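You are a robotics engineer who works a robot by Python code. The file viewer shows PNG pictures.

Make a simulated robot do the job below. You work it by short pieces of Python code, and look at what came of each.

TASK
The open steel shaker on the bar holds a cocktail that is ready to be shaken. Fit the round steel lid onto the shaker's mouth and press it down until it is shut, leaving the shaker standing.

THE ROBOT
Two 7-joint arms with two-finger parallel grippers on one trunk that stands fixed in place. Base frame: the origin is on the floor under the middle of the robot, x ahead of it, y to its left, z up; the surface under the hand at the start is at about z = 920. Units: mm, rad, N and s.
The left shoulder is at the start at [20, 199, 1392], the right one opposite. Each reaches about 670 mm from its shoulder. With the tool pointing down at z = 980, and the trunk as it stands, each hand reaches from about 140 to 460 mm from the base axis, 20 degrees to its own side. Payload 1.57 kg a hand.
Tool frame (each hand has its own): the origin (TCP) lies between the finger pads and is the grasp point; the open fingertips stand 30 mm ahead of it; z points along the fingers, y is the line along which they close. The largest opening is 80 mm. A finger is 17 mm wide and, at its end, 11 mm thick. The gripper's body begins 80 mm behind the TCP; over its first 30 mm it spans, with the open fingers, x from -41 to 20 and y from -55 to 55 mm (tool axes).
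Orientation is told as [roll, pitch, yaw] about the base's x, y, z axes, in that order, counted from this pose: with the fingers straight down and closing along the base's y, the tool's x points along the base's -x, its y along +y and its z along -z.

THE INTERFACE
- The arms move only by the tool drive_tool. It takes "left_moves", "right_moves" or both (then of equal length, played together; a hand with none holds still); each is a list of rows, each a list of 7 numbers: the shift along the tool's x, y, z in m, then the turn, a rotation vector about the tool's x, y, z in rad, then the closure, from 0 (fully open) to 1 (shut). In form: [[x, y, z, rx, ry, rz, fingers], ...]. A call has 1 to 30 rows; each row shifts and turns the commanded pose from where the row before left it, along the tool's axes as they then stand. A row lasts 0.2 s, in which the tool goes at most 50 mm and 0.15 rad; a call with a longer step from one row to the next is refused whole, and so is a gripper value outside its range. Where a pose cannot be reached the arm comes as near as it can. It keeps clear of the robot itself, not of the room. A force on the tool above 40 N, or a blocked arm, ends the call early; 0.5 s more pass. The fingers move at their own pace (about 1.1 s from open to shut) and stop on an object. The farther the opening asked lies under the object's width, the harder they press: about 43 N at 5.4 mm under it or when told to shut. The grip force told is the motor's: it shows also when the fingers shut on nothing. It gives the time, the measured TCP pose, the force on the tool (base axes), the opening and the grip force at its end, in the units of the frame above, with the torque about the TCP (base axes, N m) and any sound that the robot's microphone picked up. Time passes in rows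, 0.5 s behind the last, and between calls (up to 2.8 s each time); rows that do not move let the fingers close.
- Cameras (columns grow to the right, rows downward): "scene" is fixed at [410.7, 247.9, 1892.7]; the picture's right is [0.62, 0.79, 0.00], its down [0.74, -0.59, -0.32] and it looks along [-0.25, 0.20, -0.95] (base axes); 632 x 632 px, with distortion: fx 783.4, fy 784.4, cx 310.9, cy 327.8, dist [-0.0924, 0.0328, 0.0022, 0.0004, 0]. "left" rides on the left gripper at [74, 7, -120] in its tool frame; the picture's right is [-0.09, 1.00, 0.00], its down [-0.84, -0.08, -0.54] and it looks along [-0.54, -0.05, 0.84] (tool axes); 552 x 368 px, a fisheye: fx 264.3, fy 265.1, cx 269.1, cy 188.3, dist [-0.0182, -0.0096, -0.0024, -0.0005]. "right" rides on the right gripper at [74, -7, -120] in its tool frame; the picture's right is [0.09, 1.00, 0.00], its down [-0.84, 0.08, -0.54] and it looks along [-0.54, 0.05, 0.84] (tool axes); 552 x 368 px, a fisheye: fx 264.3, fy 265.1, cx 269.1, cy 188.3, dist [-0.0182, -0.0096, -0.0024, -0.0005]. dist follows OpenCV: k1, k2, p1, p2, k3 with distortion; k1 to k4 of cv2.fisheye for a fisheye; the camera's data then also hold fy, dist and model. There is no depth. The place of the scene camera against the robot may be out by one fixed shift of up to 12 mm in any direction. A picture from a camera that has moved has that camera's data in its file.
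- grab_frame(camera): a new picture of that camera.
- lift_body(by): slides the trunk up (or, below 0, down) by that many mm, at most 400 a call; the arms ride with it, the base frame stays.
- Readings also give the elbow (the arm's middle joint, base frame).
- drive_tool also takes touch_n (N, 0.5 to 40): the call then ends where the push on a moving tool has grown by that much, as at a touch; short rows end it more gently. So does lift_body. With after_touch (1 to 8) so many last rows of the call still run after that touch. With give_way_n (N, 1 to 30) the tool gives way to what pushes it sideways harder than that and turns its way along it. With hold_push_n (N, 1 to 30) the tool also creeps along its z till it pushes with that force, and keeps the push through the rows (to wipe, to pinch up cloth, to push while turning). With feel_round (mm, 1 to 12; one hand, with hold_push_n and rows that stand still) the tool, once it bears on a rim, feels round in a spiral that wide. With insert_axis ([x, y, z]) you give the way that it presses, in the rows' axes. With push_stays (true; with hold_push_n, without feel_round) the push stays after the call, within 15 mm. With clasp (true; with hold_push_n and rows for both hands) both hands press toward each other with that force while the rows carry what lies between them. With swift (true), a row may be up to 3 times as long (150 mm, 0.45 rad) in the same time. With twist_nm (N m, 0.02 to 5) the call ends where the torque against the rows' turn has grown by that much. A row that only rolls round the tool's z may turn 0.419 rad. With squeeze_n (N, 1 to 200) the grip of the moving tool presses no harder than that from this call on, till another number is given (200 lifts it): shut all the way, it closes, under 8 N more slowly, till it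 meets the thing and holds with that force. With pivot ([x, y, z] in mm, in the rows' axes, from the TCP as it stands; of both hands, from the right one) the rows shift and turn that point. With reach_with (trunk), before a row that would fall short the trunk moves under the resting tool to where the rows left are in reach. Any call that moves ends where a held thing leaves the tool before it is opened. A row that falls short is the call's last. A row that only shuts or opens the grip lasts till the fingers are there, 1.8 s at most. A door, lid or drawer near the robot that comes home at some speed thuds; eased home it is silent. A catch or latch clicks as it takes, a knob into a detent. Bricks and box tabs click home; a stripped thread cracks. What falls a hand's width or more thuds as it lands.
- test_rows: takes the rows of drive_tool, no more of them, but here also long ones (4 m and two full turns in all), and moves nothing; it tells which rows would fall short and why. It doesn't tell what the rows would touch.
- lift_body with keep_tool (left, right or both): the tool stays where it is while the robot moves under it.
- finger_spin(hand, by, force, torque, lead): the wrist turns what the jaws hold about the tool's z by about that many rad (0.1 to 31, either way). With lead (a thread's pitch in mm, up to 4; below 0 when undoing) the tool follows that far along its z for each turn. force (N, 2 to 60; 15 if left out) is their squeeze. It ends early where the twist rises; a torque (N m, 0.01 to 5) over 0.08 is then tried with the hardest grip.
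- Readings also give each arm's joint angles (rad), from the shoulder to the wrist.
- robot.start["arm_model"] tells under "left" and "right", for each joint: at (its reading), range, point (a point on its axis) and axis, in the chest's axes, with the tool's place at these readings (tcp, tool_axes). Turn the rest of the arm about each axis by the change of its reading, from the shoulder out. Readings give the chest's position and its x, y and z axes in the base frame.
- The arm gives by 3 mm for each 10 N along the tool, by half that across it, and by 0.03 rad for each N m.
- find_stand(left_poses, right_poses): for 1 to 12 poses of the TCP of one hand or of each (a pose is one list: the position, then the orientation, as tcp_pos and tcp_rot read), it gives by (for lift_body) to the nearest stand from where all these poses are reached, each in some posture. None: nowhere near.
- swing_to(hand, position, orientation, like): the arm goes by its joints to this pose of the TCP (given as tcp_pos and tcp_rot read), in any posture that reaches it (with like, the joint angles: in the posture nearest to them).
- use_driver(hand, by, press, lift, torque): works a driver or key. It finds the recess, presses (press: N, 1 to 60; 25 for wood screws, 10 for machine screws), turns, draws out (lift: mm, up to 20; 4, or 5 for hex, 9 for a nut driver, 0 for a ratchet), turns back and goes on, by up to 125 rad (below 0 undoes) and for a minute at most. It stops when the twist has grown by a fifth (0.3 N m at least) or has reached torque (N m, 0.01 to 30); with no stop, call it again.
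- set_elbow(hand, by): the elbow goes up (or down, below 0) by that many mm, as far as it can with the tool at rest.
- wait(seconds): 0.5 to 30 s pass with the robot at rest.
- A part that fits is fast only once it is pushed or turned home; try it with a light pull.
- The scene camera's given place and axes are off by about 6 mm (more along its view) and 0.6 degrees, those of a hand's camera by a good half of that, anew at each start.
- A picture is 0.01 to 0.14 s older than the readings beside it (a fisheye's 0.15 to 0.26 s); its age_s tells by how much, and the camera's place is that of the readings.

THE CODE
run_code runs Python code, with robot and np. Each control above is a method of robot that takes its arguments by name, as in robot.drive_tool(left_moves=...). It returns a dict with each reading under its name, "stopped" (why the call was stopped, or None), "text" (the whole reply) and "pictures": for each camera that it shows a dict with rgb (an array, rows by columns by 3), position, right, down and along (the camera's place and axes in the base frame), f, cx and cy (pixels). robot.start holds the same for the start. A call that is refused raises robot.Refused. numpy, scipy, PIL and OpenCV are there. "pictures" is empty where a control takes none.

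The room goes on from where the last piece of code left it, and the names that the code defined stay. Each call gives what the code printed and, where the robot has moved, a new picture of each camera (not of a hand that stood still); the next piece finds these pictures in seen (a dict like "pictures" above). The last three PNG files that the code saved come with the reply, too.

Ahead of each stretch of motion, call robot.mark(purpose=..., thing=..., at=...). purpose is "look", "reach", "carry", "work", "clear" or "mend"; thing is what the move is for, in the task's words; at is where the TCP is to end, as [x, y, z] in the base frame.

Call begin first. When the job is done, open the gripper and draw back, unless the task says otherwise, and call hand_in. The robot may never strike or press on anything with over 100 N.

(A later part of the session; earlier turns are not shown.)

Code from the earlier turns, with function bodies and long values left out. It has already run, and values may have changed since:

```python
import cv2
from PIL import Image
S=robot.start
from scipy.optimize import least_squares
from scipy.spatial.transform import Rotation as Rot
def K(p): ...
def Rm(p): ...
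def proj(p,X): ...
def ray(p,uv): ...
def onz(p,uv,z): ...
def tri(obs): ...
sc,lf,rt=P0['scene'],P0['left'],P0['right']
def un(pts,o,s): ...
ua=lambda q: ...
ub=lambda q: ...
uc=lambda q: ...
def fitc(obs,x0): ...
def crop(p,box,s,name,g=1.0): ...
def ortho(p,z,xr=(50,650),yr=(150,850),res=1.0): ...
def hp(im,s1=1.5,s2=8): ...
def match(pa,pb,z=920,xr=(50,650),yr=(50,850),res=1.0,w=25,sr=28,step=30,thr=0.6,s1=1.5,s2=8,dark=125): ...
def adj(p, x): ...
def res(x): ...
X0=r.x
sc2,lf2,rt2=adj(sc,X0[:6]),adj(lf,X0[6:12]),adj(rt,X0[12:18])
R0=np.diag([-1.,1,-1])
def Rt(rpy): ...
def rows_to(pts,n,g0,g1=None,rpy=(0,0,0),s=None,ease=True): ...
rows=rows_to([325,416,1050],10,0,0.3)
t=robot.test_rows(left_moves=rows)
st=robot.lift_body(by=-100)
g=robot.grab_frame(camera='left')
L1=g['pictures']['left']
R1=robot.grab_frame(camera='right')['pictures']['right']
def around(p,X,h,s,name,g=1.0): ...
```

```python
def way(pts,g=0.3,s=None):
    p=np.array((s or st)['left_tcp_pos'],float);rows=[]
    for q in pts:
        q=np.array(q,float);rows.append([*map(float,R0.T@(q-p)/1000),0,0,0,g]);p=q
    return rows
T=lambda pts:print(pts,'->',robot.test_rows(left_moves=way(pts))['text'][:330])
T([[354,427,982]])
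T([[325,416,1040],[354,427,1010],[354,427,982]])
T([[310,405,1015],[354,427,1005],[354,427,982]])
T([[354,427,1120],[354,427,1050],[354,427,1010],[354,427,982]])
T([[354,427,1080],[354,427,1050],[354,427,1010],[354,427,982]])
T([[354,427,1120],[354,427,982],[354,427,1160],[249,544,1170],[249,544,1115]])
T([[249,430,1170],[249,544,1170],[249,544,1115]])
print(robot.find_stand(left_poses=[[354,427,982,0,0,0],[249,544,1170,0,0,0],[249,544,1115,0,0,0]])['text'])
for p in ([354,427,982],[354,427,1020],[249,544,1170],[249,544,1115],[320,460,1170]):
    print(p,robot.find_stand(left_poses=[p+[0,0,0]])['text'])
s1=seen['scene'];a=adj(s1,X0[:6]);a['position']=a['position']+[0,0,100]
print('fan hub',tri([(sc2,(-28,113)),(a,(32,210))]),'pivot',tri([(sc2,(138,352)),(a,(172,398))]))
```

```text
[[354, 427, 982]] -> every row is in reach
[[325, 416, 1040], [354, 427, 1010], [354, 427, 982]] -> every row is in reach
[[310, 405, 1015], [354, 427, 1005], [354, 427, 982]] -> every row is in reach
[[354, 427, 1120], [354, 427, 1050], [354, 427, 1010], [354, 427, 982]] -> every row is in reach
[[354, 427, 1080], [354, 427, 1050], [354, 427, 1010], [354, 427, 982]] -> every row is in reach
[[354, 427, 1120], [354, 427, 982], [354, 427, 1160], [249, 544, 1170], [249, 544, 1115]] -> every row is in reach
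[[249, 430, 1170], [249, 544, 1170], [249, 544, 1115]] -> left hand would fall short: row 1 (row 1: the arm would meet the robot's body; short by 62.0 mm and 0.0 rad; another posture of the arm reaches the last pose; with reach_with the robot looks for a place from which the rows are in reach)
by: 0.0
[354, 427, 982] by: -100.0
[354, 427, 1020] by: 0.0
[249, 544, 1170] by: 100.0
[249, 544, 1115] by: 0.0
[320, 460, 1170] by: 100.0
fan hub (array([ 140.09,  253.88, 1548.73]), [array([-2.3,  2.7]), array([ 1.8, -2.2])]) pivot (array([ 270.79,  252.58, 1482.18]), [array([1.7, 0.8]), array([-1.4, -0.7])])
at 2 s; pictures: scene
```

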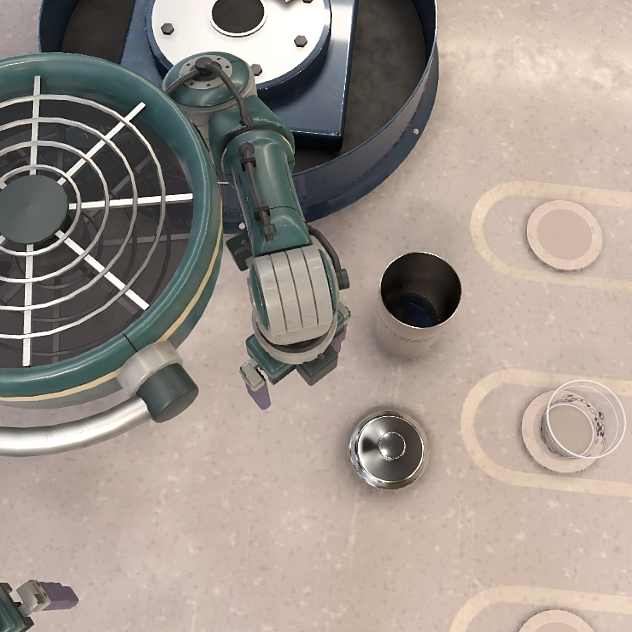

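```python
def fake(p): return {'left_tcp_pos':p,'left_tcp_rot':[0,0,0]}
def TT(rows): return robot.test_rows(left_moves=rows)['text'][:140]
for mid in ([325,416,1040],[330,420,1020],[320,420,1015],[340,424,1015]):
  for n in (6,8,12,16):
    a=rows_to(mid,n,0,0.3)+rows_to([[354,427,1015],[354,427,982]],8,0.3,s=fake(mid))
    print(mid,n,TT(a))
```

```text
[325, 416, 1040] 6 left hand would fall short: row 8, 9, 10, 11, 12, 13 (row 8: the arm would meet the robot's body; short by 5.0 mm and 0.0 rad; another postu
[325, 416, 1040] 8 left hand would fall short: row 10, 11, 12, 13, 14, 15 (row 10: the arm would meet the robot's body; short by 8.0 mm and 0.0 rad; another po
[325, 416, 1040] 12 left hand would fall short: row 14, 15, 16, 17, 18, 19 (row 14: the arm would meet the robot's body; short by 8.0 mm and 0.0 rad; another po
[325, 416, 1040] 16 left hand would fall short: row 18, 19, 20, 21, 22, 23 (row 18: the arm would meet the robot's body; short by 6.0 mm and 0.0 rad; another po
[330, 420, 1020] 6 left hand would fall short: row 6, 8, 9, 10, 11, 12, 13 (row 6: the arm would meet the robot's body; short by 6.0 mm and 0.0 rad; another po
[330, 420, 1020] 8 left hand would fall short: row 8, 10, 11, 12, 13, 14, 15 (row 8: the arm would meet the robot's body; short by 6.0 mm and 0.0 rad; another 
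[330, 420, 1020] 12 left hand would fall short: row 11, 14, 15, 16, 17, 18, 19 (row 11: the arm would meet the robot's body; short by 4.0 mm and 0.0 rad; anothe
[330, 420, 1020] 16 left hand would fall short: row 15, 18, 19, 20, 21, 22, 23 (row 15: the arm would meet the robot's body; short by 4.0 mm and 0.0 rad; anothe
[320, 420, 1015] 6 left hand would fall short: row 8, 9, 10, 11, 12, 13 (row 8: the arm would meet the robot's body; short by 7.0 mm and 0.0 rad; another postu
[320, 420, 1015] 8 left hand would fall short: row 10, 11, 12, 13, 14, 15 (row 10: the arm would meet the robot's body; short by 7.0 mm and 0.0 rad; another po
[320, 420, 1015] 12 left hand would fall short: row 14, 15, 16, 17, 18, 19 (row 14: the arm would meet the robot's body; short by 7.0 mm and 0.0 rad; another po
[320, 420, 1015] 16 left hand would fall short: row 18, 19, 20, 21, 22, 23 (row 18: the arm would meet the robot's body; short by 7.0 mm and 0.0 rad; another po
[340, 424, 1015] 6 left hand would fall short: row 5, 6, 9, 10, 11, 12, 13 (row 5: the arm would meet the robot's body; short by 9.0 mm and 0.0 rad; another po
[340, 424, 1015] 8 left hand would fall short: row 7, 8, 11, 12, 13, 14, 15 (row 7: the arm would meet the robot's body; short by 14.0 mm and 0.0 rad; another 
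[340, 424, 1015] 12 left hand would fall short: row 10, 11, 15, 16, 17, 18, 19 (row 10: the arm would meet the robot's body; short by 9.0 mm and 0.0 rad; anothe
[340, 424, 1015] 16 left hand would fall short: row 13, 14, 15, 19, 20, 21, 22, 23 (row 13: the arm would meet the robot's body; short by 9.0 mm and 0.0 rad; an
at 2 s; pictures: scene
```

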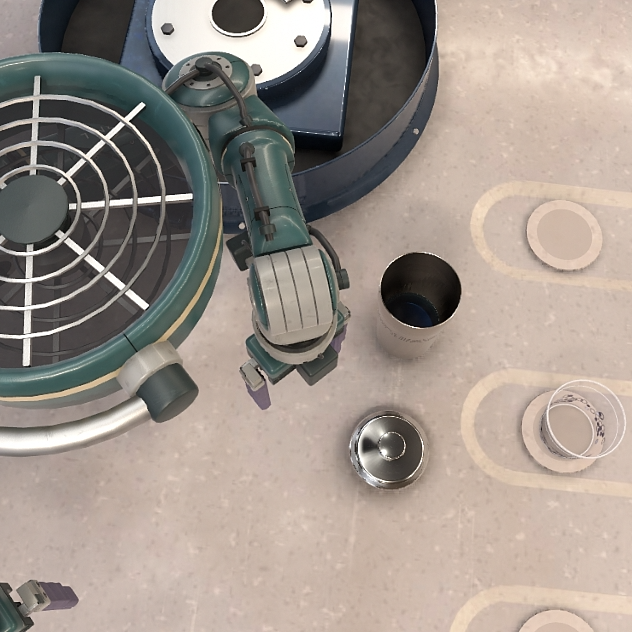

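```python
AM=S['arm_model']['left']
def fk(q,chest):
    R=np.eye(3);t=np.zeros(3);pts=[]
    for i in range(7):
        a=np.array(AM['axis'][i]);p=np.array(AM['point'][i]);pts.append(R@p+t+chest)
        Ri=Rot.from_rotvec(a/np.linalg.norm(a)*(q[i]-AM['at'][i])).as_matrix()
        t=t+R@(p-Ri@p);R=R@Ri
    return R@np.array(AM['tcp'])+t+chest,R@np.array(AM['tool_axes']).T,np.array(pts)
def ik(p,ez,q0,chest):
    def f(q):
        P,R,pts=fk(q,chest);return np.r_[P-p,300*Rot.from_matrix(R@R0.T).as_rotvec(),0.3*(pts[3][2]-ez)]
    r=least_squares(f,q0,bounds=np.array(AM['range']).T);return r.x,r.cost
ch=np.array(st['chest position']);q0=np.array(st['left_joint angles'])
for ez in (1240,1220,1200,1180):
    q,c=ik(np.array([335,425,1030.]),ez,q0,ch);print(ez,q,round(c,3),fk(q,ch)[2][3])
    q2,c=ik(np.array([354,427,982.]),ez-20,q,ch);print('   ',q2,round(c,3),fk(q2,ch)[2][3])
qm,c=ik(np.array([335,425,1030.]),1205,q0,ch)
for u in np.linspace(0,1,6):
    P,R,pts=fk(q0+(qm-q0)*u,ch);print(P,Rot.from_matrix(R@R0.T).as_rotvec(),pts[3])
```

```text
1240 [ 0.89  1.2  -0.85  1.36  1.33 -1.6   0.07] 0.0 [ 112.84  415.32 1240.  ]
    [ 0.89  1.07 -0.92  1.14  1.27 -1.48 -0.02] 0.0 [ 135.28  398.26 1220.  ]
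1220 [ 0.72  1.13 -0.56  1.36  1.2  -1.7   0.04] 0.0 [ 114.11  408.98 1220.  ]
    [ 0.75  0.99 -0.61  1.14  1.1  -1.59 -0.06] 0.0 [ 134.85  390.15 1200.  ]
1200 [ 0.63  1.03 -0.33  1.36  1.06 -1.81 -0.01] 0.0 [ 117.76  399.33 1200.  ]
    [ 0.65  0.88 -0.33  1.14  0.9  -1.7  -0.13] 0.0 [ 137.55  377.47 1180.  ]
1180 [ 0.58  0.91 -0.12  1.36  0.88 -1.92 -0.09] 0.0 [ 124.59  385.28 1180.  ]
    [ 0.61  0.73 -0.06  1.14  0.64 -1.81 -0.25] 0.0 [ 145.17  357.59 1160.  ]
[ 246.4   371.15 1119.35] [ 0. -0. -0.] [  42.82  437.6  1269.47]
[ 264.42  391.34 1103.25] [-0.03 -0.03  0.05] [  47.79  434.56 1250.58]
[ 281.38  406.7  1083.79] [-0.05 -0.04  0.07] [  58.4   429.43 1233.37]
[ 298.42  416.71 1063.23] [-0.05 -0.04  0.07] [  74.06  422.24 1219.26]
[ 316.23  422.18 1044.36] [-0.04 -0.02  0.05] [  93.86  413.09 1209.49]
[ 335.  425. 1030.] [-0.  0. -0.] [ 116.59  402.1  1205.  ]
at 2 s; pictures: none, as the robot has not moved
```

```python
robot.mark(purpose='reach',thing='round steel lid',at=[335,425,1030])
st=robot.swing_to(hand='left',position=[335,425,1030],orientation=[0,0,0],like=[float(v) for v in qm]);print(st['text'])
L2=robot.grab_frame(camera='left')['pictures']['left']
o2=around(L2,[354,427,942],65,8,'a.png')
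print(TT(rows_to([[354,427,1015],[354,427,982]],8,0,0.4)))
```

```text
clock: 3.8
left_tcp_pos: [335.1, 425.5, 1030.2]
left_tcp_rot: [0.003, 0.001, 0.003]
left_ft_force: [-0.1, -1.0, 0.3]
left_moment: [0.0, 0.03, -0.01]
left_finger_gap: 80.0
left_finger_force: 0.1
left_joint angles: [0.648, 1.044, -0.375, 1.356, 1.08, -1.789, -0.003]
left_elbow: [116.6, 402.5, 1204.5]
right_tcp_pos: [293.8, 31.4, 1181.2]
right_tcp_rot: [-0.001, 0.001, 0.001]
right_ft_force: [0.1, 0.6, 0.7]
right_moment: [-0.01, 0.03, 0.03]
right_finger_gap: 79.8
right_finger_force: 0.0
right_joint angles: [1.587, -0.019, -1.176, 1.508, -1.58, 1.965, -1.614]
right_elbow: [258.2, -170.1, 1309.3]
trunk travel left (down, up): [-667.0, 573.0]
chest position: [-1.0, -0.3, 1293.0]
chest axes: [[1.0, 0.0, 0.0], [0.0, 1.0, 0.0], [0.0, 0.0, 1.0]]
a.png origin (np.int64(206), np.int64(81)) scale 8
every row is in reach
at 4 s; pictures: scene, left, a.png
```

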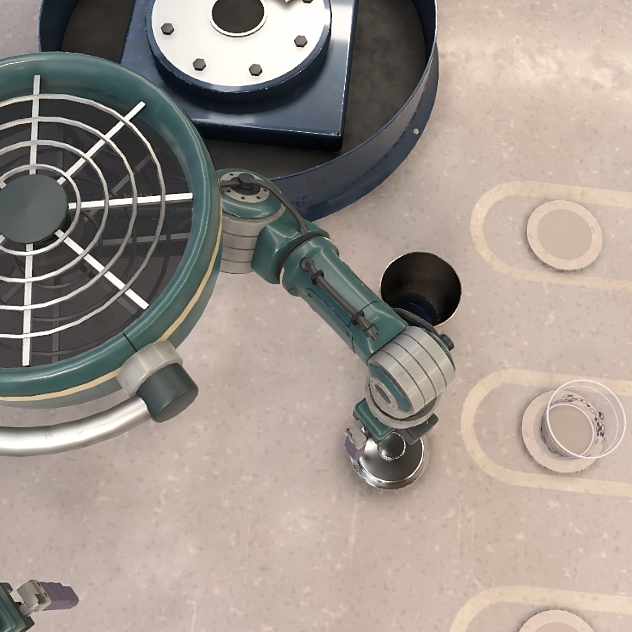

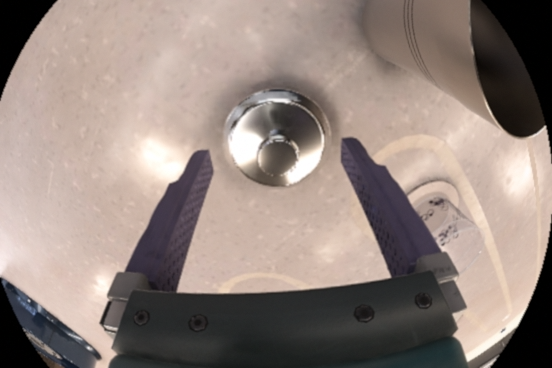

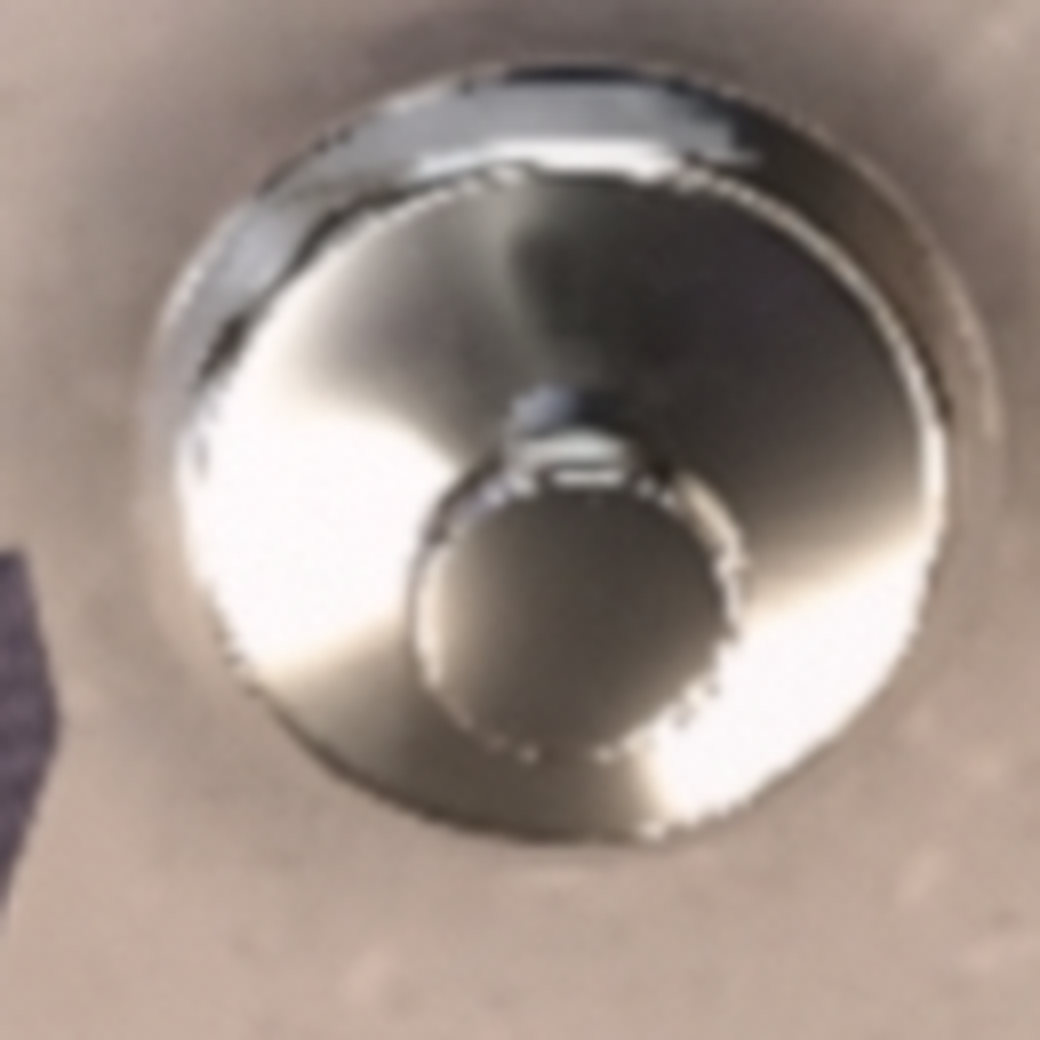

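```python
V={'sc':sc,'L0':lf,'L1':L1,'L2':L2,'R0':rt,'R1':R1}
M={}
for a,b in (('sc','L0'),('sc','L1'),('sc','L2'),('L0','L1'),('L0','L2'),('L1','L2'),('sc','R0'),('sc','R1'),('R0','R1'),('L1','R1')):
    m=match(V[a],V[b],step=25,thr=0.68)
    d=m[:,6:8];A=np.c_[np.ones(len(m)),m[:,4:6]];k=np.linalg.norm(d-np.median(d,0),axis=1)<9
    for i in range(3): k=np.linalg.norm(d-A@np.linalg.lstsq(A[k],d[k],rcond=None)[0],axis=1)<2
    M[a,b]=m[k];print(a,b,k.sum(),np.median(d[k],0))
crop(L2,(170,125,230,205),12,'a.png',0.6);crop(L2,(325,115,385,195),12,'b.png',0.6)
print(L2['position'],st['left_tcp_pos'])
crop(L1,(370,55,520,195),7,'c.png')
```

```text
sc L0 113 [12.22  3.64]
sc L1 84 [14.29  4.68]
sc L2 53 [14.51  7.23]
L0 L1 145 [1.9  0.95]
L0 L2 40 [3.3  3.05]
L1 L2 43 [1.16 2.24]
sc R0 91 [16.18  0.61]
sc R1 103 [17.09 -1.14]
R0 R1 143 [ 1.81 -1.18]
L1 R1 78 [ 4.67 -5.32]
[ 262.5  433.1 1152.4] [335.1, 425.5, 1030.2]
at 4 s; pictures: a.png, b.png, c.png
```

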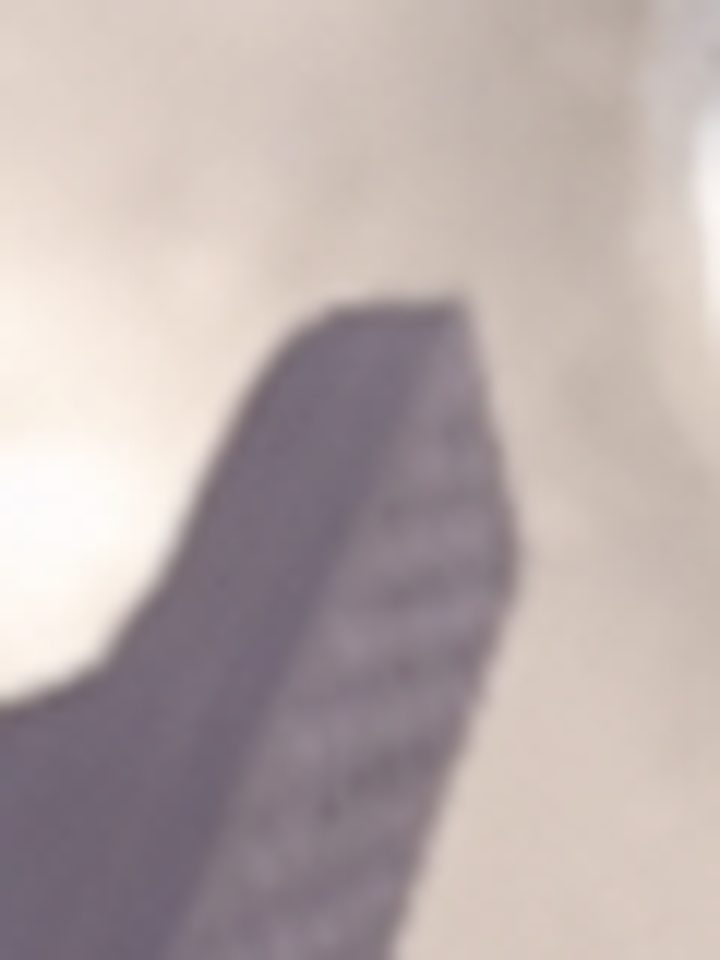

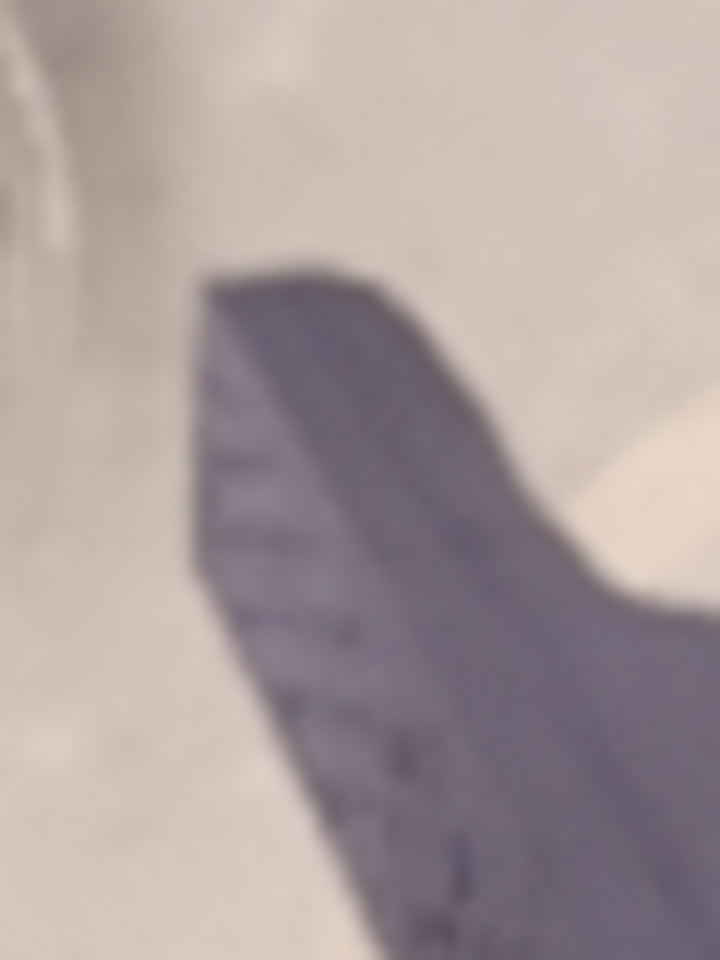

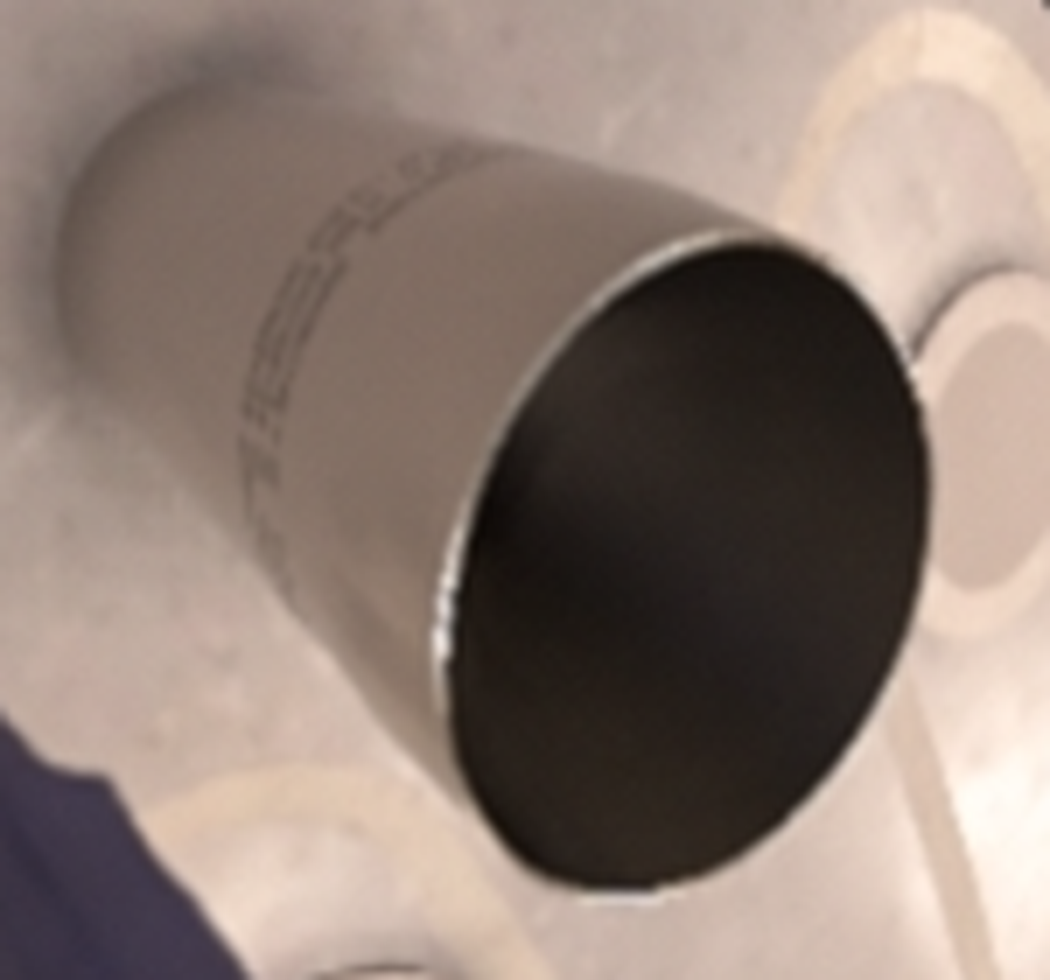

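```python
from scipy.ndimage import map_coordinates
tipuv=np.vstack([un([(467,295),(522,560)],(170,125),12),un([(200,277),(194,565)],(325,115),12)])
tipX=np.array([[8.5,-40,30],[-8.5,-40,30],[8.5,40,30],[-8.5,40,30.]])
Rs=Rt(S['left_tcp_rot'])
CT=dict(lf);CT['position']=Rs.T@(lf['position']-S['left_tcp_pos'])
for k in ('right','down','along'):CT[k]=Rs.T@lf[k]
print(CT['position'],proj(CT,tipX)-tipuv)
def circ(c,n=90):
    a=np.linspace(0,2*np.pi,n,endpoint=False);return np.c_[c[0]+c[3]*np.cos(a),c[1]+c[3]*np.sin(a),np.full(n,c[2])]
def darkedge(p,c,h=7):
    g=cv2.cvtColor(p['rgb'],cv2.COLOR_RGB2GRAY).astype(float);uv=proj(p,circ(c));t=np.roll(uv,-1,0)-np.roll(uv,1,0)
    n=np.c_[t[:,1],-t[:,0]];n/=np.linalg.norm(n,axis=1)[:,None];n*=np.sign(((uv-uv.mean(0))*n).sum(1))[:,None]
    s=np.arange(-h,h,0.1);out=[]
    for a,b in zip(uv,n):
        q=a+s[:,None]*b
        if q.min()<0 or q[:,0].max()>g.shape[1]-1 or q[:,1].max()>g.shape[0]-1: continue
        v=map_coordinates(g,[q[:,1],q[:,0]],order=1)
        if v[0]>75 or v[-1]<100: continue
        i=np.argmax(v>(v[0]+v[-1])/2);out.append(q[i])
    return np.array(out)
names=list(V)
def cams(x):
    o={}
    for i,k in enumerate(names):
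        b={'s':0,'L':6,'R':12}[k[0]];o[k]=adj(V[k],x[b:b+6]+(x[19+6*i:25+6*i] if k!='sc' else 0))
    return o
def res(x):
    C=cams(x);z=x[18];r=[]
    for (a,b),m in M.items(): r.append((onz(C[a],m[:,:2],z)-onz(C[b],m[:,2:4],z))[:,:2].ravel()/(0.6 if 'R' not in a+b else 1.0))
    r+= [x[:3]/8,x[3:6]/0.4,x[6:9]/2.2,x[9:12]/0.25,x[12:15]/2.2,x[15:18]/0.25,[(z-920)/4]]
    r.append((x[19:19+6*len(names)].reshape(-1,6)/[.5,.5,.5,.08,.08,.08]).ravel())
    r.append((proj(adj(CT,x[6:12]),tipX)-tipuv).ravel()/0.7)
    if E:
        c=x[-4:]
        for k,uv in E.items(): r.append((np.linalg.norm(onz(C[k],uv,c[2])[:,:2]-c[:2],axis=1)-c[3])/0.8)
    return np.concatenate(r)
E={}
x=np.r_[X0,np.zeros(6*len(names))];x=least_squares(res,x,loss='soft_l1').x;C=cams(x)
E={k:darkedge(C[k],[249,544,1069,44.5]) for k in ('sc','L0','L1','L2')};print({k:len(v) for k,v in E.items()})
r=least_squares(res,np.r_[x,249,544,1069,44.5],loss='soft_l1');X1=r.x;C=cams(X1)
print(X1[:19]);print(X1[19:-4].reshape(-1,6));print('mouth',X1[-4:],np.median(abs(r.fun)));print(proj(adj(CT,X1[6:12]),tipX)-tipuv)
u2=lambda q:un(q,o2,8);us=lambda q:un(q,(340,400),10);u1=lambda q:un(q,(273,134),10)
print('shoulder',fitc([(C['sc'],us([(490,163),(690,225),(800,360),(828,480),(790,660),(680,778),(520,820),(350,790),(225,670),(183,480),(215,335),(330,210)])),
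 (C['L2'],u2([(570,168),(700,178),(820,240),(905,350),(937,460),(920,610),(830,755),(660,833),(540,838),(380,795),(240,665),(185,470),(260,310),(380,212),(480,177)])),
 (C['L1'],u1([(480,148),(610,163),(670,190),(340,190),(240,265),(183,420),(180,505),(300,640),(450,670)]))],[354,427,946,40]))
print('rim',fitc([(C['sc'],us([(490,100),(97,470),(130,650),(280,830),(500,897),(700,845),(860,650),(892,480),(760,200),(230,205)])),
 (C['L2'],u2([(570,62),(700,75),(850,160),(960,290),(997,420),(400,105),(270,180),(180,290),(142,400)]))],[354,427,930,47]))
print('knobtop',fitc([(C['sc'],us([(520,323),(600,353),(652,460),(620,545),(520,590),(430,545),(390,430),(440,350)])),
 (C['L2'],u2([(580,478),(660,495),(725,570),(732,630),(685,715),(605,755),(525,752),(465,715),(428,630),(445,545),(510,490)]))],[354,427,963,14]))
```

```text
[  73.51    6.49 -120.72] [[-1.98  2.02]
 [-1.44  2.95]
 [-8.67  2.86]
 [-8.63  2.81]]
{'sc': 90, 'L0': 90, 'L1': 90, 'L2': 26}
[  1.99  12.43  16.85  -0.33   0.65   0.08  -3.55  -0.76   7.71  -0.55   0.07   0.09   2.54  -0.96   1.15  -0.34  -0.06  -0.28 916.12]
[[ 0.    0.    0.    0.   -0.   -0.  ]
 [ 0.72  0.27 -0.17 -0.07  0.07  0.06]
 [-0.05  0.43  0.69  0.09  0.03  0.05]
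 [-0.95 -1.72 -0.53 -0.04 -0.25 -0.5 ]
 [-0.45  0.09 -0.3  -0.08 -0.02  0.01]
 [ 0.77 -0.14  0.4   0.04  0.01 -0.04]]
mouth [ 251.57  542.88 1067.42   44.31] 0.2196886948393721
[[ 0.25 -1.04]
 [ 0.98  1.02]
 [-0.36 -0.56]
 [-0.73  0.41]]
shoulder (array([357. , 426.6, 938.9,  40. ]), np.float64(0.65))
rim (array([356.4, 426.8, 932. ,  48.1]), np.float64(0.48))
knobtop (array([356.8, 426.6, 961.6,  15.3]), np.float64(0.31))
at 4 s; pictures: none, as the robot has not moved
```

```python
g=robot.grab_frame(camera='left');L3=g['pictures']['left'];print(g['text'][:600])
for p in (L2,seen['left'],L3):print(p['position'],Rm(p).round(4).tolist())
m=match(L2,L3);print(np.median(m[:,2:4]-m[:,:2],0),np.median(m[:,6:8],0))
def toolpose(p):
    R=Rm(p).T@Rm(CT);return p['position']-R@CT['position'],R
for p in (L1,L2,L3):
    P,R=toolpose(p);print(P,Rot.from_matrix(R@R0.T).as_rotvec()*1000)
Image.fromarray(np.hstack([ortho(C[k],X1[18],(200,600),(250,650),0.8) for k in ('sc','L1','L2')])).save('a.png')
```

```text
taken
[ 262.5  433.1 1152.4] [[0.0904, 0.996, 0.0036], [0.8373, -0.0779, 0.5411], [0.5391, -0.0459, -0.8409]]
[ 262.5  433.1 1152.4] [[0.0904, 0.996, 0.0036], [0.8373, -0.0779, 0.5411], [0.5391, -0.0459, -0.8409]]
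[ 262.5  433.1 1152.4] [[0.0904, 0.996, 0.0036], [0.8373, -0.0779, 0.5411], [0.5391, -0.0459, -0.8409]]
[0. 0.] [0.   0.01]
[ 245.97  372.99 1120.81] [ 1.72 -2.05  1.  ]
[ 335.99  427.46 1031.63] [5.42 0.21 2.64]
[ 335.99  427.46 1031.63] [5.42 0.21 2.64]
at 4 s; pictures: a.png
```

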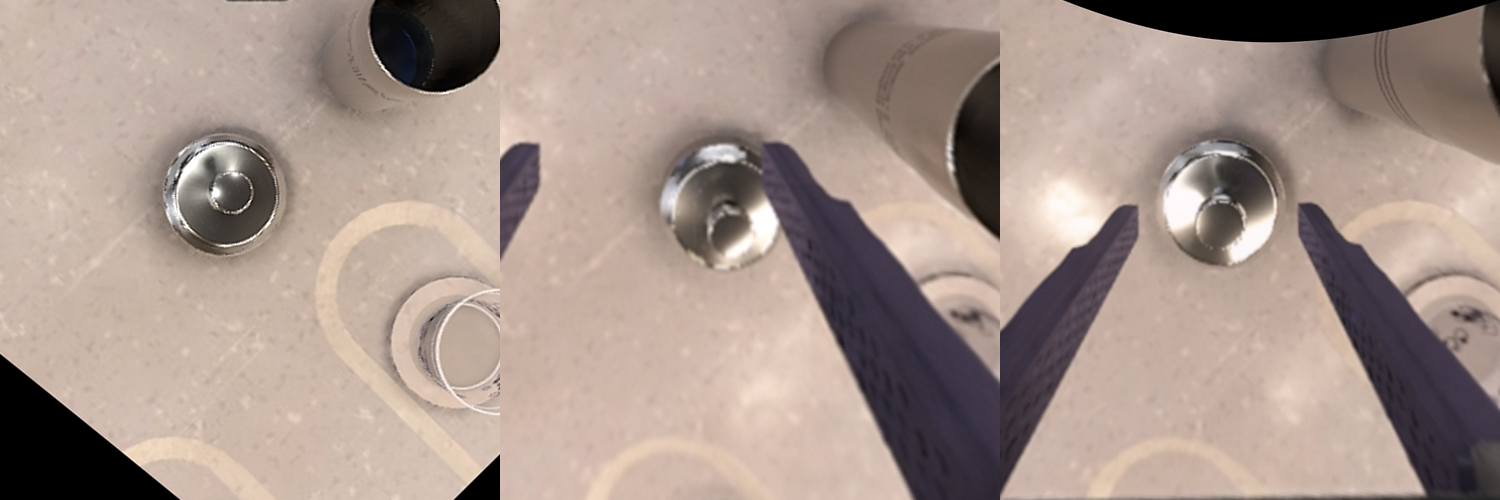

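```python
def res(x):
    C=cams(x);z=x[18];r=[]
    for (a,b),m in M.items(): r.append((onz(C[a],m[:,:2],z)-onz(C[b],m[:,2:4],z))[:,:2].ravel()/(0.5 if 'R' not in a+b else 1.0))
    r+= [x[:3]/9,x[3:6]/0.4,x[6:9]/[2.5,2.5,5],x[9:12]/0.3,x[12:15]/[2.5,2.5,5],x[15:18]/0.3,[(z-920)/4]]
    r.append((x[19:19+6*len(names)].reshape(-1,6)/[.9,.9,.9,.17,.17,.17]).ravel())
    r.append((proj(adj(CT,x[6:12]),tipX)-tipuv).ravel()/0.7)
    c=x[-4:]
    for k,uv in E.items(): r.append((np.linalg.norm(onz(C[k],uv,c[2])[:,:2]-c[:2],axis=1)-c[3])/0.8)
    return np.concatenate(r)
X1=least_squares(res,X1,loss='soft_l1',f_scale=2).x;C=cams(X1);CA=adj(CT,X1[6:12]);ZT=X1[18];MO=X1[-4:]
print(X1[:19]);print(X1[19:-4].reshape(-1,6));print('mouth',MO)
def toolpose(p):
    R=Rm(p).T@Rm(CA);return p['position']-R@CA['position'],R
for k in ('L0','L1','L2'):
    P,R=toolpose(C[k]);print(k,P,Rot.from_matrix(R@R0.T).as_rotvec()*1000)
sh=fitc([(C['sc'],us([(490,163),(690,225),(800,360),(828,480),(790,660),(680,778),(520,820),(350,790),(225,670),(183,480),(215,335),(330,210)])),
 (C['L2'],u2([(570,168),(700,178),(820,240),(905,350),(937,460),(920,610),(830,755),(660,833),(540,838),(380,795),(240,665),(185,470),(260,310),(380,212),(480,177)])),
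 (C['L1'],u1([(480,148),(610,163),(670,190),(340,190),(240,265),(183,420),(180,505),(300,640),(450,670)]))],[354,427,946,40])
rm=fitc([(C['sc'],us([(490,100),(97,470),(130,650),(280,830),(500,897),(700,845),(860,650),(892,480),(760,200),(230,205)])),
 (C['L2'],u2([(570,62),(700,75),(850,160),(960,290),(997,420),(400,105),(270,180),(180,290),(142,400)]))],[354,427,930,47])
kn=fitc([(C['sc'],us([(520,323),(600,353),(652,460),(620,545),(520,590),(430,545),(390,430),(440,350)])),
 (C['L2'],u2([(580,478),(660,495),(725,570),(732,630),(685,715),(605,755),(525,752),(465,715),(428,630),(445,545),(510,490)]))],[354,427,963,14])
print(sh,rm,kn);print('knob top in tool',R.T@(kn[0][:3]-P))
for z in (938,942,946,950,954):print(z,'stem foot',onz(C['L2'],u2((565,388)),z),'knob lower edge',onz(C['L2'],u2((570,428)),z))
```

```text
[  1.97  12.94  18.52  -0.32   0.67   0.09  -3.35  -0.69   8.19  -0.51   0.03   0.02   3.43  -0.81   1.82  -0.33  -0.05  -0.23 916.86]
[[ 0.    0.   -0.   -0.    0.    0.  ]
 [ 0.71  0.6  -0.05 -0.11  0.12  0.16]
 [-0.04  0.9   0.6   0.06  0.08  0.14]
 [-1.11 -1.39 -0.94 -0.09 -0.21 -0.41]
 [-0.42 -0.03 -0.25 -0.11 -0.02 -0.01]
 [ 0.86 -0.07  0.31  0.02  0.   -0.06]]
mouth [ 252.05  542.56 1067.86   44.19]
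L0 [ 246.68  372.72 1220.3 ] [ 3.98 -1.19 -0.17]
L1 [ 246.95  373.05 1120.74] [ 4.32 -1.32 -0.3 ]
L2 [ 334.35  425.98 1031.76] [-1.64 -0.8   6.7 ]
(array([357.2, 426.6, 939.6,  39.9]), np.float64(0.65)) (array([356.6, 426.8, 932.7,  48. ]), np.float64(0.48)) (array([357. , 426.6, 962.3,  15.3]), np.float64(0.31))
knob top in tool [-22.6    0.58  69.47]
938 stem foot [[342.06 427.06 938.  ]] knob lower edge [[346.59 427.25 938.  ]]
942 stem foot [[340.56 427.09 942.  ]] knob lower edge [[345.   427.27 942.  ]]
946 stem foot [[339.05 427.12 946.  ]] knob lower edge [[343.41 427.3  946.  ]]
950 stem foot [[337.55 427.15 950.  ]] knob lower edge [[341.82 427.32 950.  ]]
954 stem foot [[336.05 427.17 954.  ]] knob lower edge [[340.23 427.34 954.  ]]
at 4 s; pictures: none, as the robot has not moved
```

```python
p=np.array(st['left_tcp_pos']);tg=p+[22.7,0.6,-53.5]
robot.mark(purpose='reach',thing='round steel lid',at=tg.round(1).tolist())
rows=rows_to([tg+[0,0,30],tg],8,0.05,0.42,rpy=None)
st=robot.drive_tool(left_moves=rows);print(st['text'])
L4=st['pictures']['left']
def overlay(p,cam,curves,box,s,name,g=1.0):
    crop(p,box,s,name,g);im=np.array(Image.open(name))
    for c in curves:
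        for u,v in (proj(cam,c)-box[:2]+.5)*s-.5: cv2.circle(im,(int(round(u)),int(round(v))),1,(0,255,0),-1)
    Image.fromarray(im).save(name)
overlay(L4,CA,[circ([0,0,16,15.3]),circ([0,0,38.7,39.9]),circ([0,0,45.6,48])],(195,70,355,230),6,'a.png')
```

```text
clock: 5.7
left_tcp_pos: [358.1, 425.6, 976.4]
left_tcp_rot: [0.0, 0.002, 0.001]
left_ft_force: [-0.1, -0.5, 0.0]
left_moment: [-0.01, 0.02, 0.0]
left_finger_gap: 46.0
left_finger_force: 0.0
left_joint angles: [0.707, 0.897, -0.461, 1.093, 0.965, -1.639, -0.113]
left_elbow: [140.3, 375.9, 1186.9]
right_tcp_pos: [293.8, 31.3, 1181.1]
right_tcp_rot: [-0.001, 0.001, 0.001]
right_ft_force: [0.2, -0.5, -0.3]
right_moment: [0.01, -0.01, 0.02]
right_finger_gap: 79.8
right_finger_force: 0.0
right_joint angles: [1.587, -0.019, -1.176, 1.508, -1.58, 1.965, -1.614]
right_elbow: [258.2, -170.1, 1309.3]
left joints allow a turn about the tool's z of: [2.967, -4.014]
trunk travel left (down, up): [-667.0, 573.0]
chest position: [-1.0, -0.3, 1293.0]
chest axes: [[1.0, 0.0, 0.0], [0.0, 1.0, 0.0], [0.0, 0.0, 1.0]]
Traceback (most recent call last):
  File "code17", line 6, in <module>
    L4=st['pictures']['left']
       ~~~~~~~~~~~~~~^^^^^^^^
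KeyError: 'left'
at 6 s; pictures: scene, left
```

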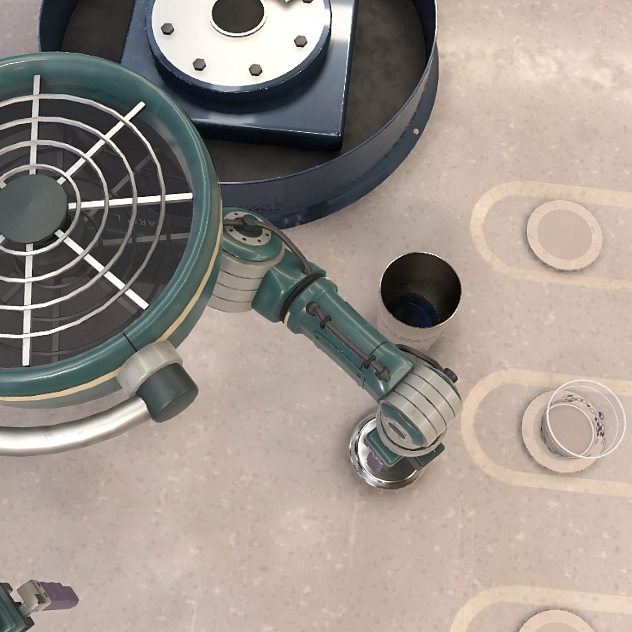

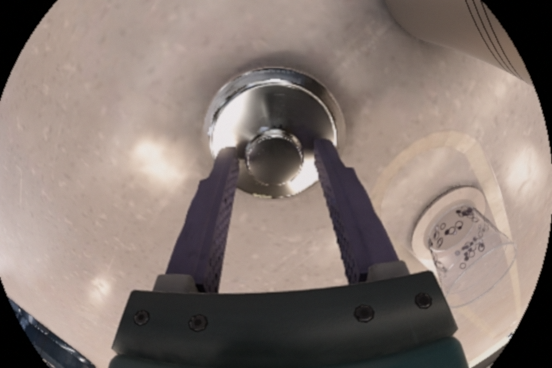

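```python
L4=seen['left']
def overlay(p,cam,curves,box,s,name,g=1.0):
    crop(p,box,s,name,g);im=np.array(Image.open(name))
    for c in curves:
        for u,v in (proj(cam,c)-box[:2]+.5)*s-.5: cv2.circle(im,(int(round(u)),int(round(v))),1,(0,255,0),-1)
    Image.fromarray(im).save(name)
overlay(L4,CA,[circ([0,0,16,15.3]),circ([0,0,38.7,39.9]),circ([0,0,45.6,48]),np.array([[x,y,30] for x in np.linspace(-8.5,8.5,9) for y in (-23,23)])],(195,55,355,215),6,'a.png')
p=np.array(st['left_tcp_pos'])
a=rows_to([[358,426,1120],[358,426,1175],[252,542,1160]],18,1)+rows_to([252,542,1110],8,1,s=fake([252,542,1160]))
print(robot.test_rows(left_moves=a)['text'])
```

```text
every row is in reach
at 6 s; pictures: scene, a.png
```

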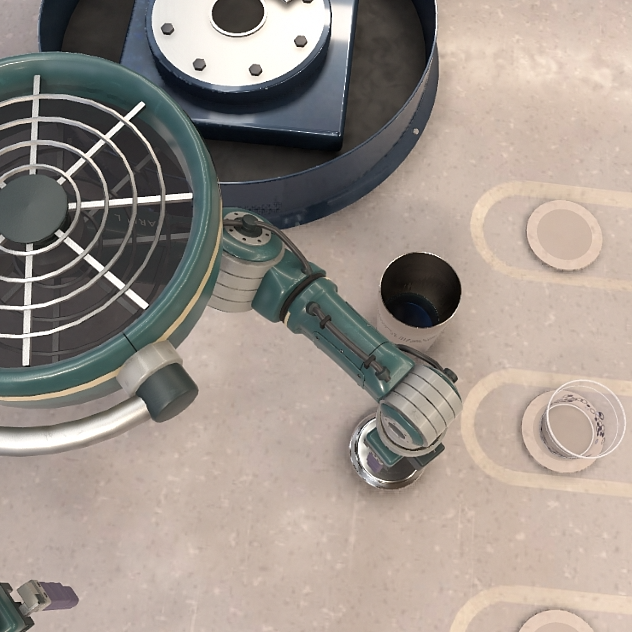

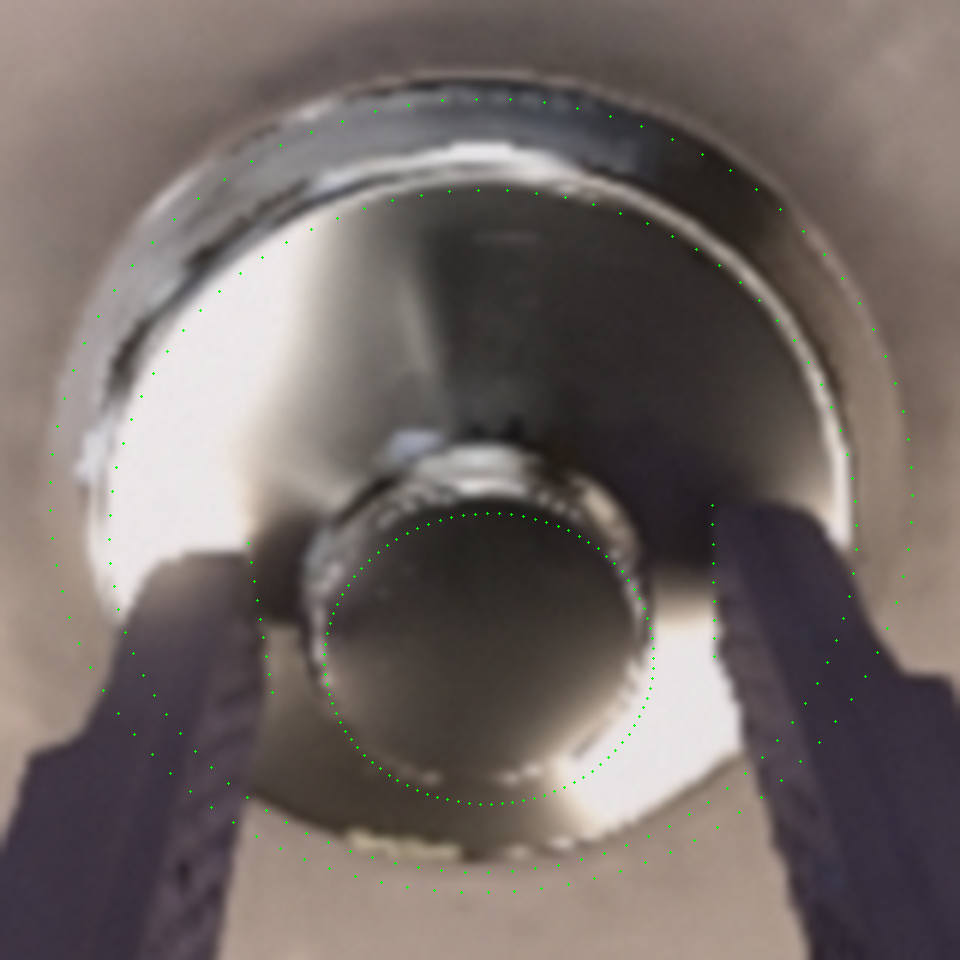

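```python
u4=lambda q:un(q,(195,55),6)
k4=u4([(480,490),(560,503),(620,555),(645,630),(625,705),(570,758),(500,779),(430,777),(360,735),(318,650),(335,565),(400,505)])
s4=u4([(480,170),(600,192),(720,250),(805,350),(842,470),(843,530),(700,787),(600,838),(480,857),(370,843),(270,805),(105,580),(100,470),(165,330),(260,230),(370,185)])
r4=u4([(480,72),(600,88),(740,160),(850,290),(320,103),(170,195),(95,300),(55,410)])
def fitr(cam,uv,r,z0):
    f=lambda x:np.linalg.norm(onz(cam,uv,x[2])[:,:2]-x[:2],axis=1)-r
    q=least_squares(f,[0,0,z0]);return q.x,q.fun.std()
print(fitr(CA,k4,15.3,16),fitr(CA,s4,39.9,39),fitr(CA,r4,48,46))
def locate(p,refs=('sc','L1','L2','L0'),xr=(100,600),yr=(150,800),thr=0.65):
    q=adj(p,X1[6:12]);obs=[]
    for k in refs:
        m=match(C[k],q,z=ZT,xr=xr,yr=yr,w=20,sr=10,step=18,thr=thr,dark=110)
        if len(m): obs.append(np.c_[onz(C[k],m[:,:2],ZT),m[:,2:4]])
    o=np.vstack(obs)
    f=lambda x:np.r_[(onz(adj(q,x),o[:,3:],ZT)-o[:,:3])[:,:2].ravel()/0.6,x/[1.5,1.5,1.5,.3,.3,.3]]
    r=least_squares(f,np.zeros(6),loss='cauchy');print('n',len(o),r.x,np.median(abs(r.fun)));return adj(q,r.x)
C['L4']=locate(L4);P,R=toolpose(C['L4']);print(P,Rot.from_matrix(R@R0.T).as_rotvec()*1000,R.T@(kn[0][:3]-P))
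```

```text
(array([ 2.25, -0.57, 16.62]), np.float64(0.14026470728831503)) (array([ 1.88, -0.92, 39.23]), np.float64(0.25858418374448544)) (array([ 1.98, -0.58, 51.45]), np.float64(0.1861958158068344))
n 218 [ 2.65  1.81 -0.45  0.07 -0.05  0.05] 0.26746553214318664
[359.5  427.42 978.82] [ 1.66  4.37 -1.48] [ 2.42 -0.85 16.53]
at 6 s; pictures: none, as the robot has not moved
```

```python
robot.mark(purpose='reach',thing='round steel lid',at=[356,425,976])
st=robot.drive_tool(left_moves=[[.0021,-.0007,.0005,0,0,0,0.52],[0,0,0,0,0,0,1],[0,0,0,0,0,0,1]])
def rd(s): print({k:s[k] for k in s if k in('stopped','clock') or k.startswith('left')}); print([l for l in s['text'].split('\n') if not l.startswith(('left','right','chest','trunk','clock'))])
rd(st)
L5=robot.grab_frame(camera='left')['pictures']['left']
overlay(L5,CA,[circ([0,0,16,15.3]),circ([0,0,38.7,39.9]),circ([0,0,51,48])],(195,55,355,215),6,'a.png')
C['L5']=locate(L5);P,R=toolpose(C['L5']);print(P,Rot.from_matrix(R@R0.T).as_rotvec()*1000,R.T@(kn[0][:3]-P))
```

```text
{'stopped': None, 'clock': 6.8, 'left_tcp_pos': [356.6, 424.6, 976.0], 'left_tcp_rot': [0.002, 0.002, 0.001], 'left_ft_force': [0.2, 0.6, 1.1], 'left_mean force': [0.1, 0.35, 1.08], 'left_moment': [-0.02, 0.02, 0.02], 'left_finger_gap': 27.7, 'left_finger_force': 43.1, 'left_joint angles': [0.695, 0.902, -0.456, 1.107, 0.969, -1.637, -0.108], 'left_elbow': [139.3, 380.5, 1186.7], "left joints allow a turn about the tool's z of": [2.967, -4.014]}
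[]
n 213 [ 1.62  1.25 -0.15  0.04 -0.01  0.21] 0.2500946518419293
[357.8  427.55 977.24] [ 2.86  4.39 -1.74] [ 0.73 -1.   14.94]
at 7 s; pictures: scene, left, a.png
```

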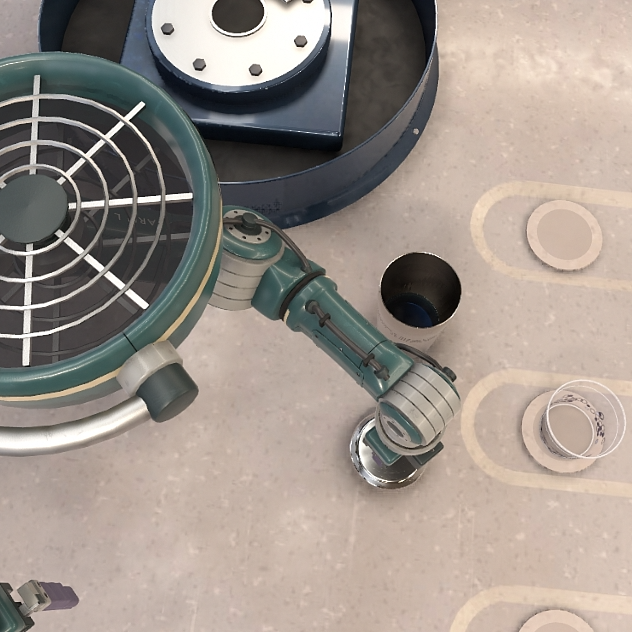

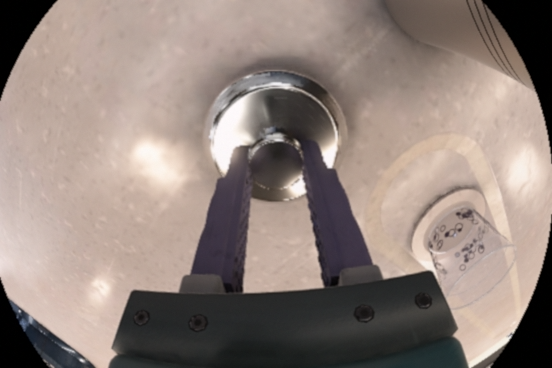

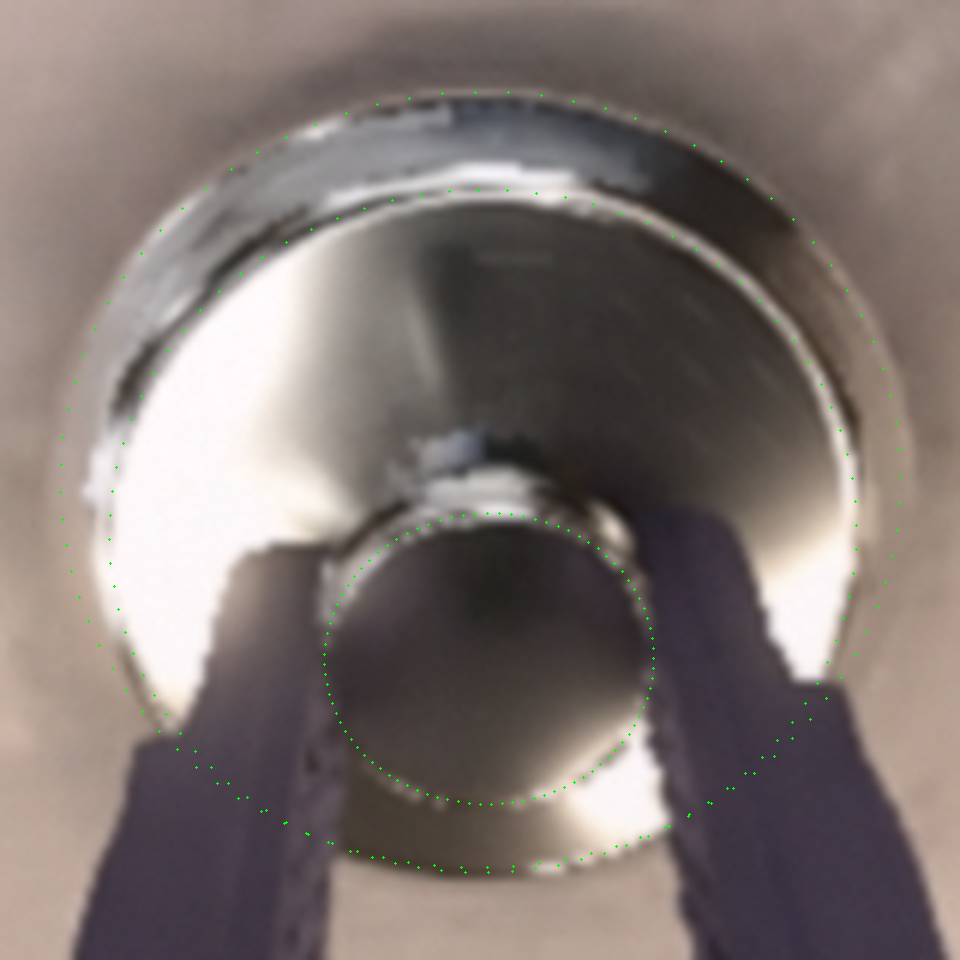

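```python
p=np.array(st['left_tcp_pos']);hv=np.array([263,528,1154.])
rows=rows_to([[p[0],p[1],1130],[p[0],p[1],1165],[325,460,1160],hv],18,1,rpy=None)
q=p.copy();Rr=Rt(st['left_tcp_rot'])
for r in rows:
    q=q+Rr@np.array(r[:3])*1000;print(q.round(),round(np.linalg.norm(r[:3])*1000),'side gap',round(np.linalg.norm(q[:2]-[251,541])-96),'over rim',round(q[2]-59-1068))
print(robot.test_rows(left_moves=rows+rows_to([[251,541,1150],[251,541,1110]],10,1,s=fake(hv)))['text'])
```

```text
[357. 425. 981.] 5 side gap 61 over rim -146
[357. 425. 996.] 15 side gap 61 over rim -131
[ 357.  425. 1018.] 22 side gap 61 over rim -109
[ 356.  425. 1043.] 25 side gap 61 over rim -84
[ 356.  426. 1069.] 26 side gap 60 over rim -58
[ 355.  427. 1093.] 24 side gap 58 over rim -34
[ 352.  429. 1114.] 21 side gap 55 over rim -13
[ 348.  434. 1130.] 18 side gap 49 over rim 3
[ 343.  440. 1142.] 15 side gap 41 over rim 16
[ 335.  448. 1150.] 14 side gap 29 over rim 23
[ 326.  459. 1155.] 15 side gap 15 over rim 28
[ 315.  471. 1157.] 16 side gap -1 over rim 30
[ 303.  484. 1157.] 18 side gap -18 over rim 30
[ 291.  497. 1157.] 18 side gap -36 over rim 30
[ 280.  509. 1156.] 16 side gap -53 over rim 29
[ 271.  519. 1155.] 14 side gap -66 over rim 28
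[ 265.  526. 1154.] 9 side gap -75 over rim 27
[ 263.  528. 1154.] 3 side gap -78 over rim 27
every row is in reach
at 7 s; pictures: scene
```

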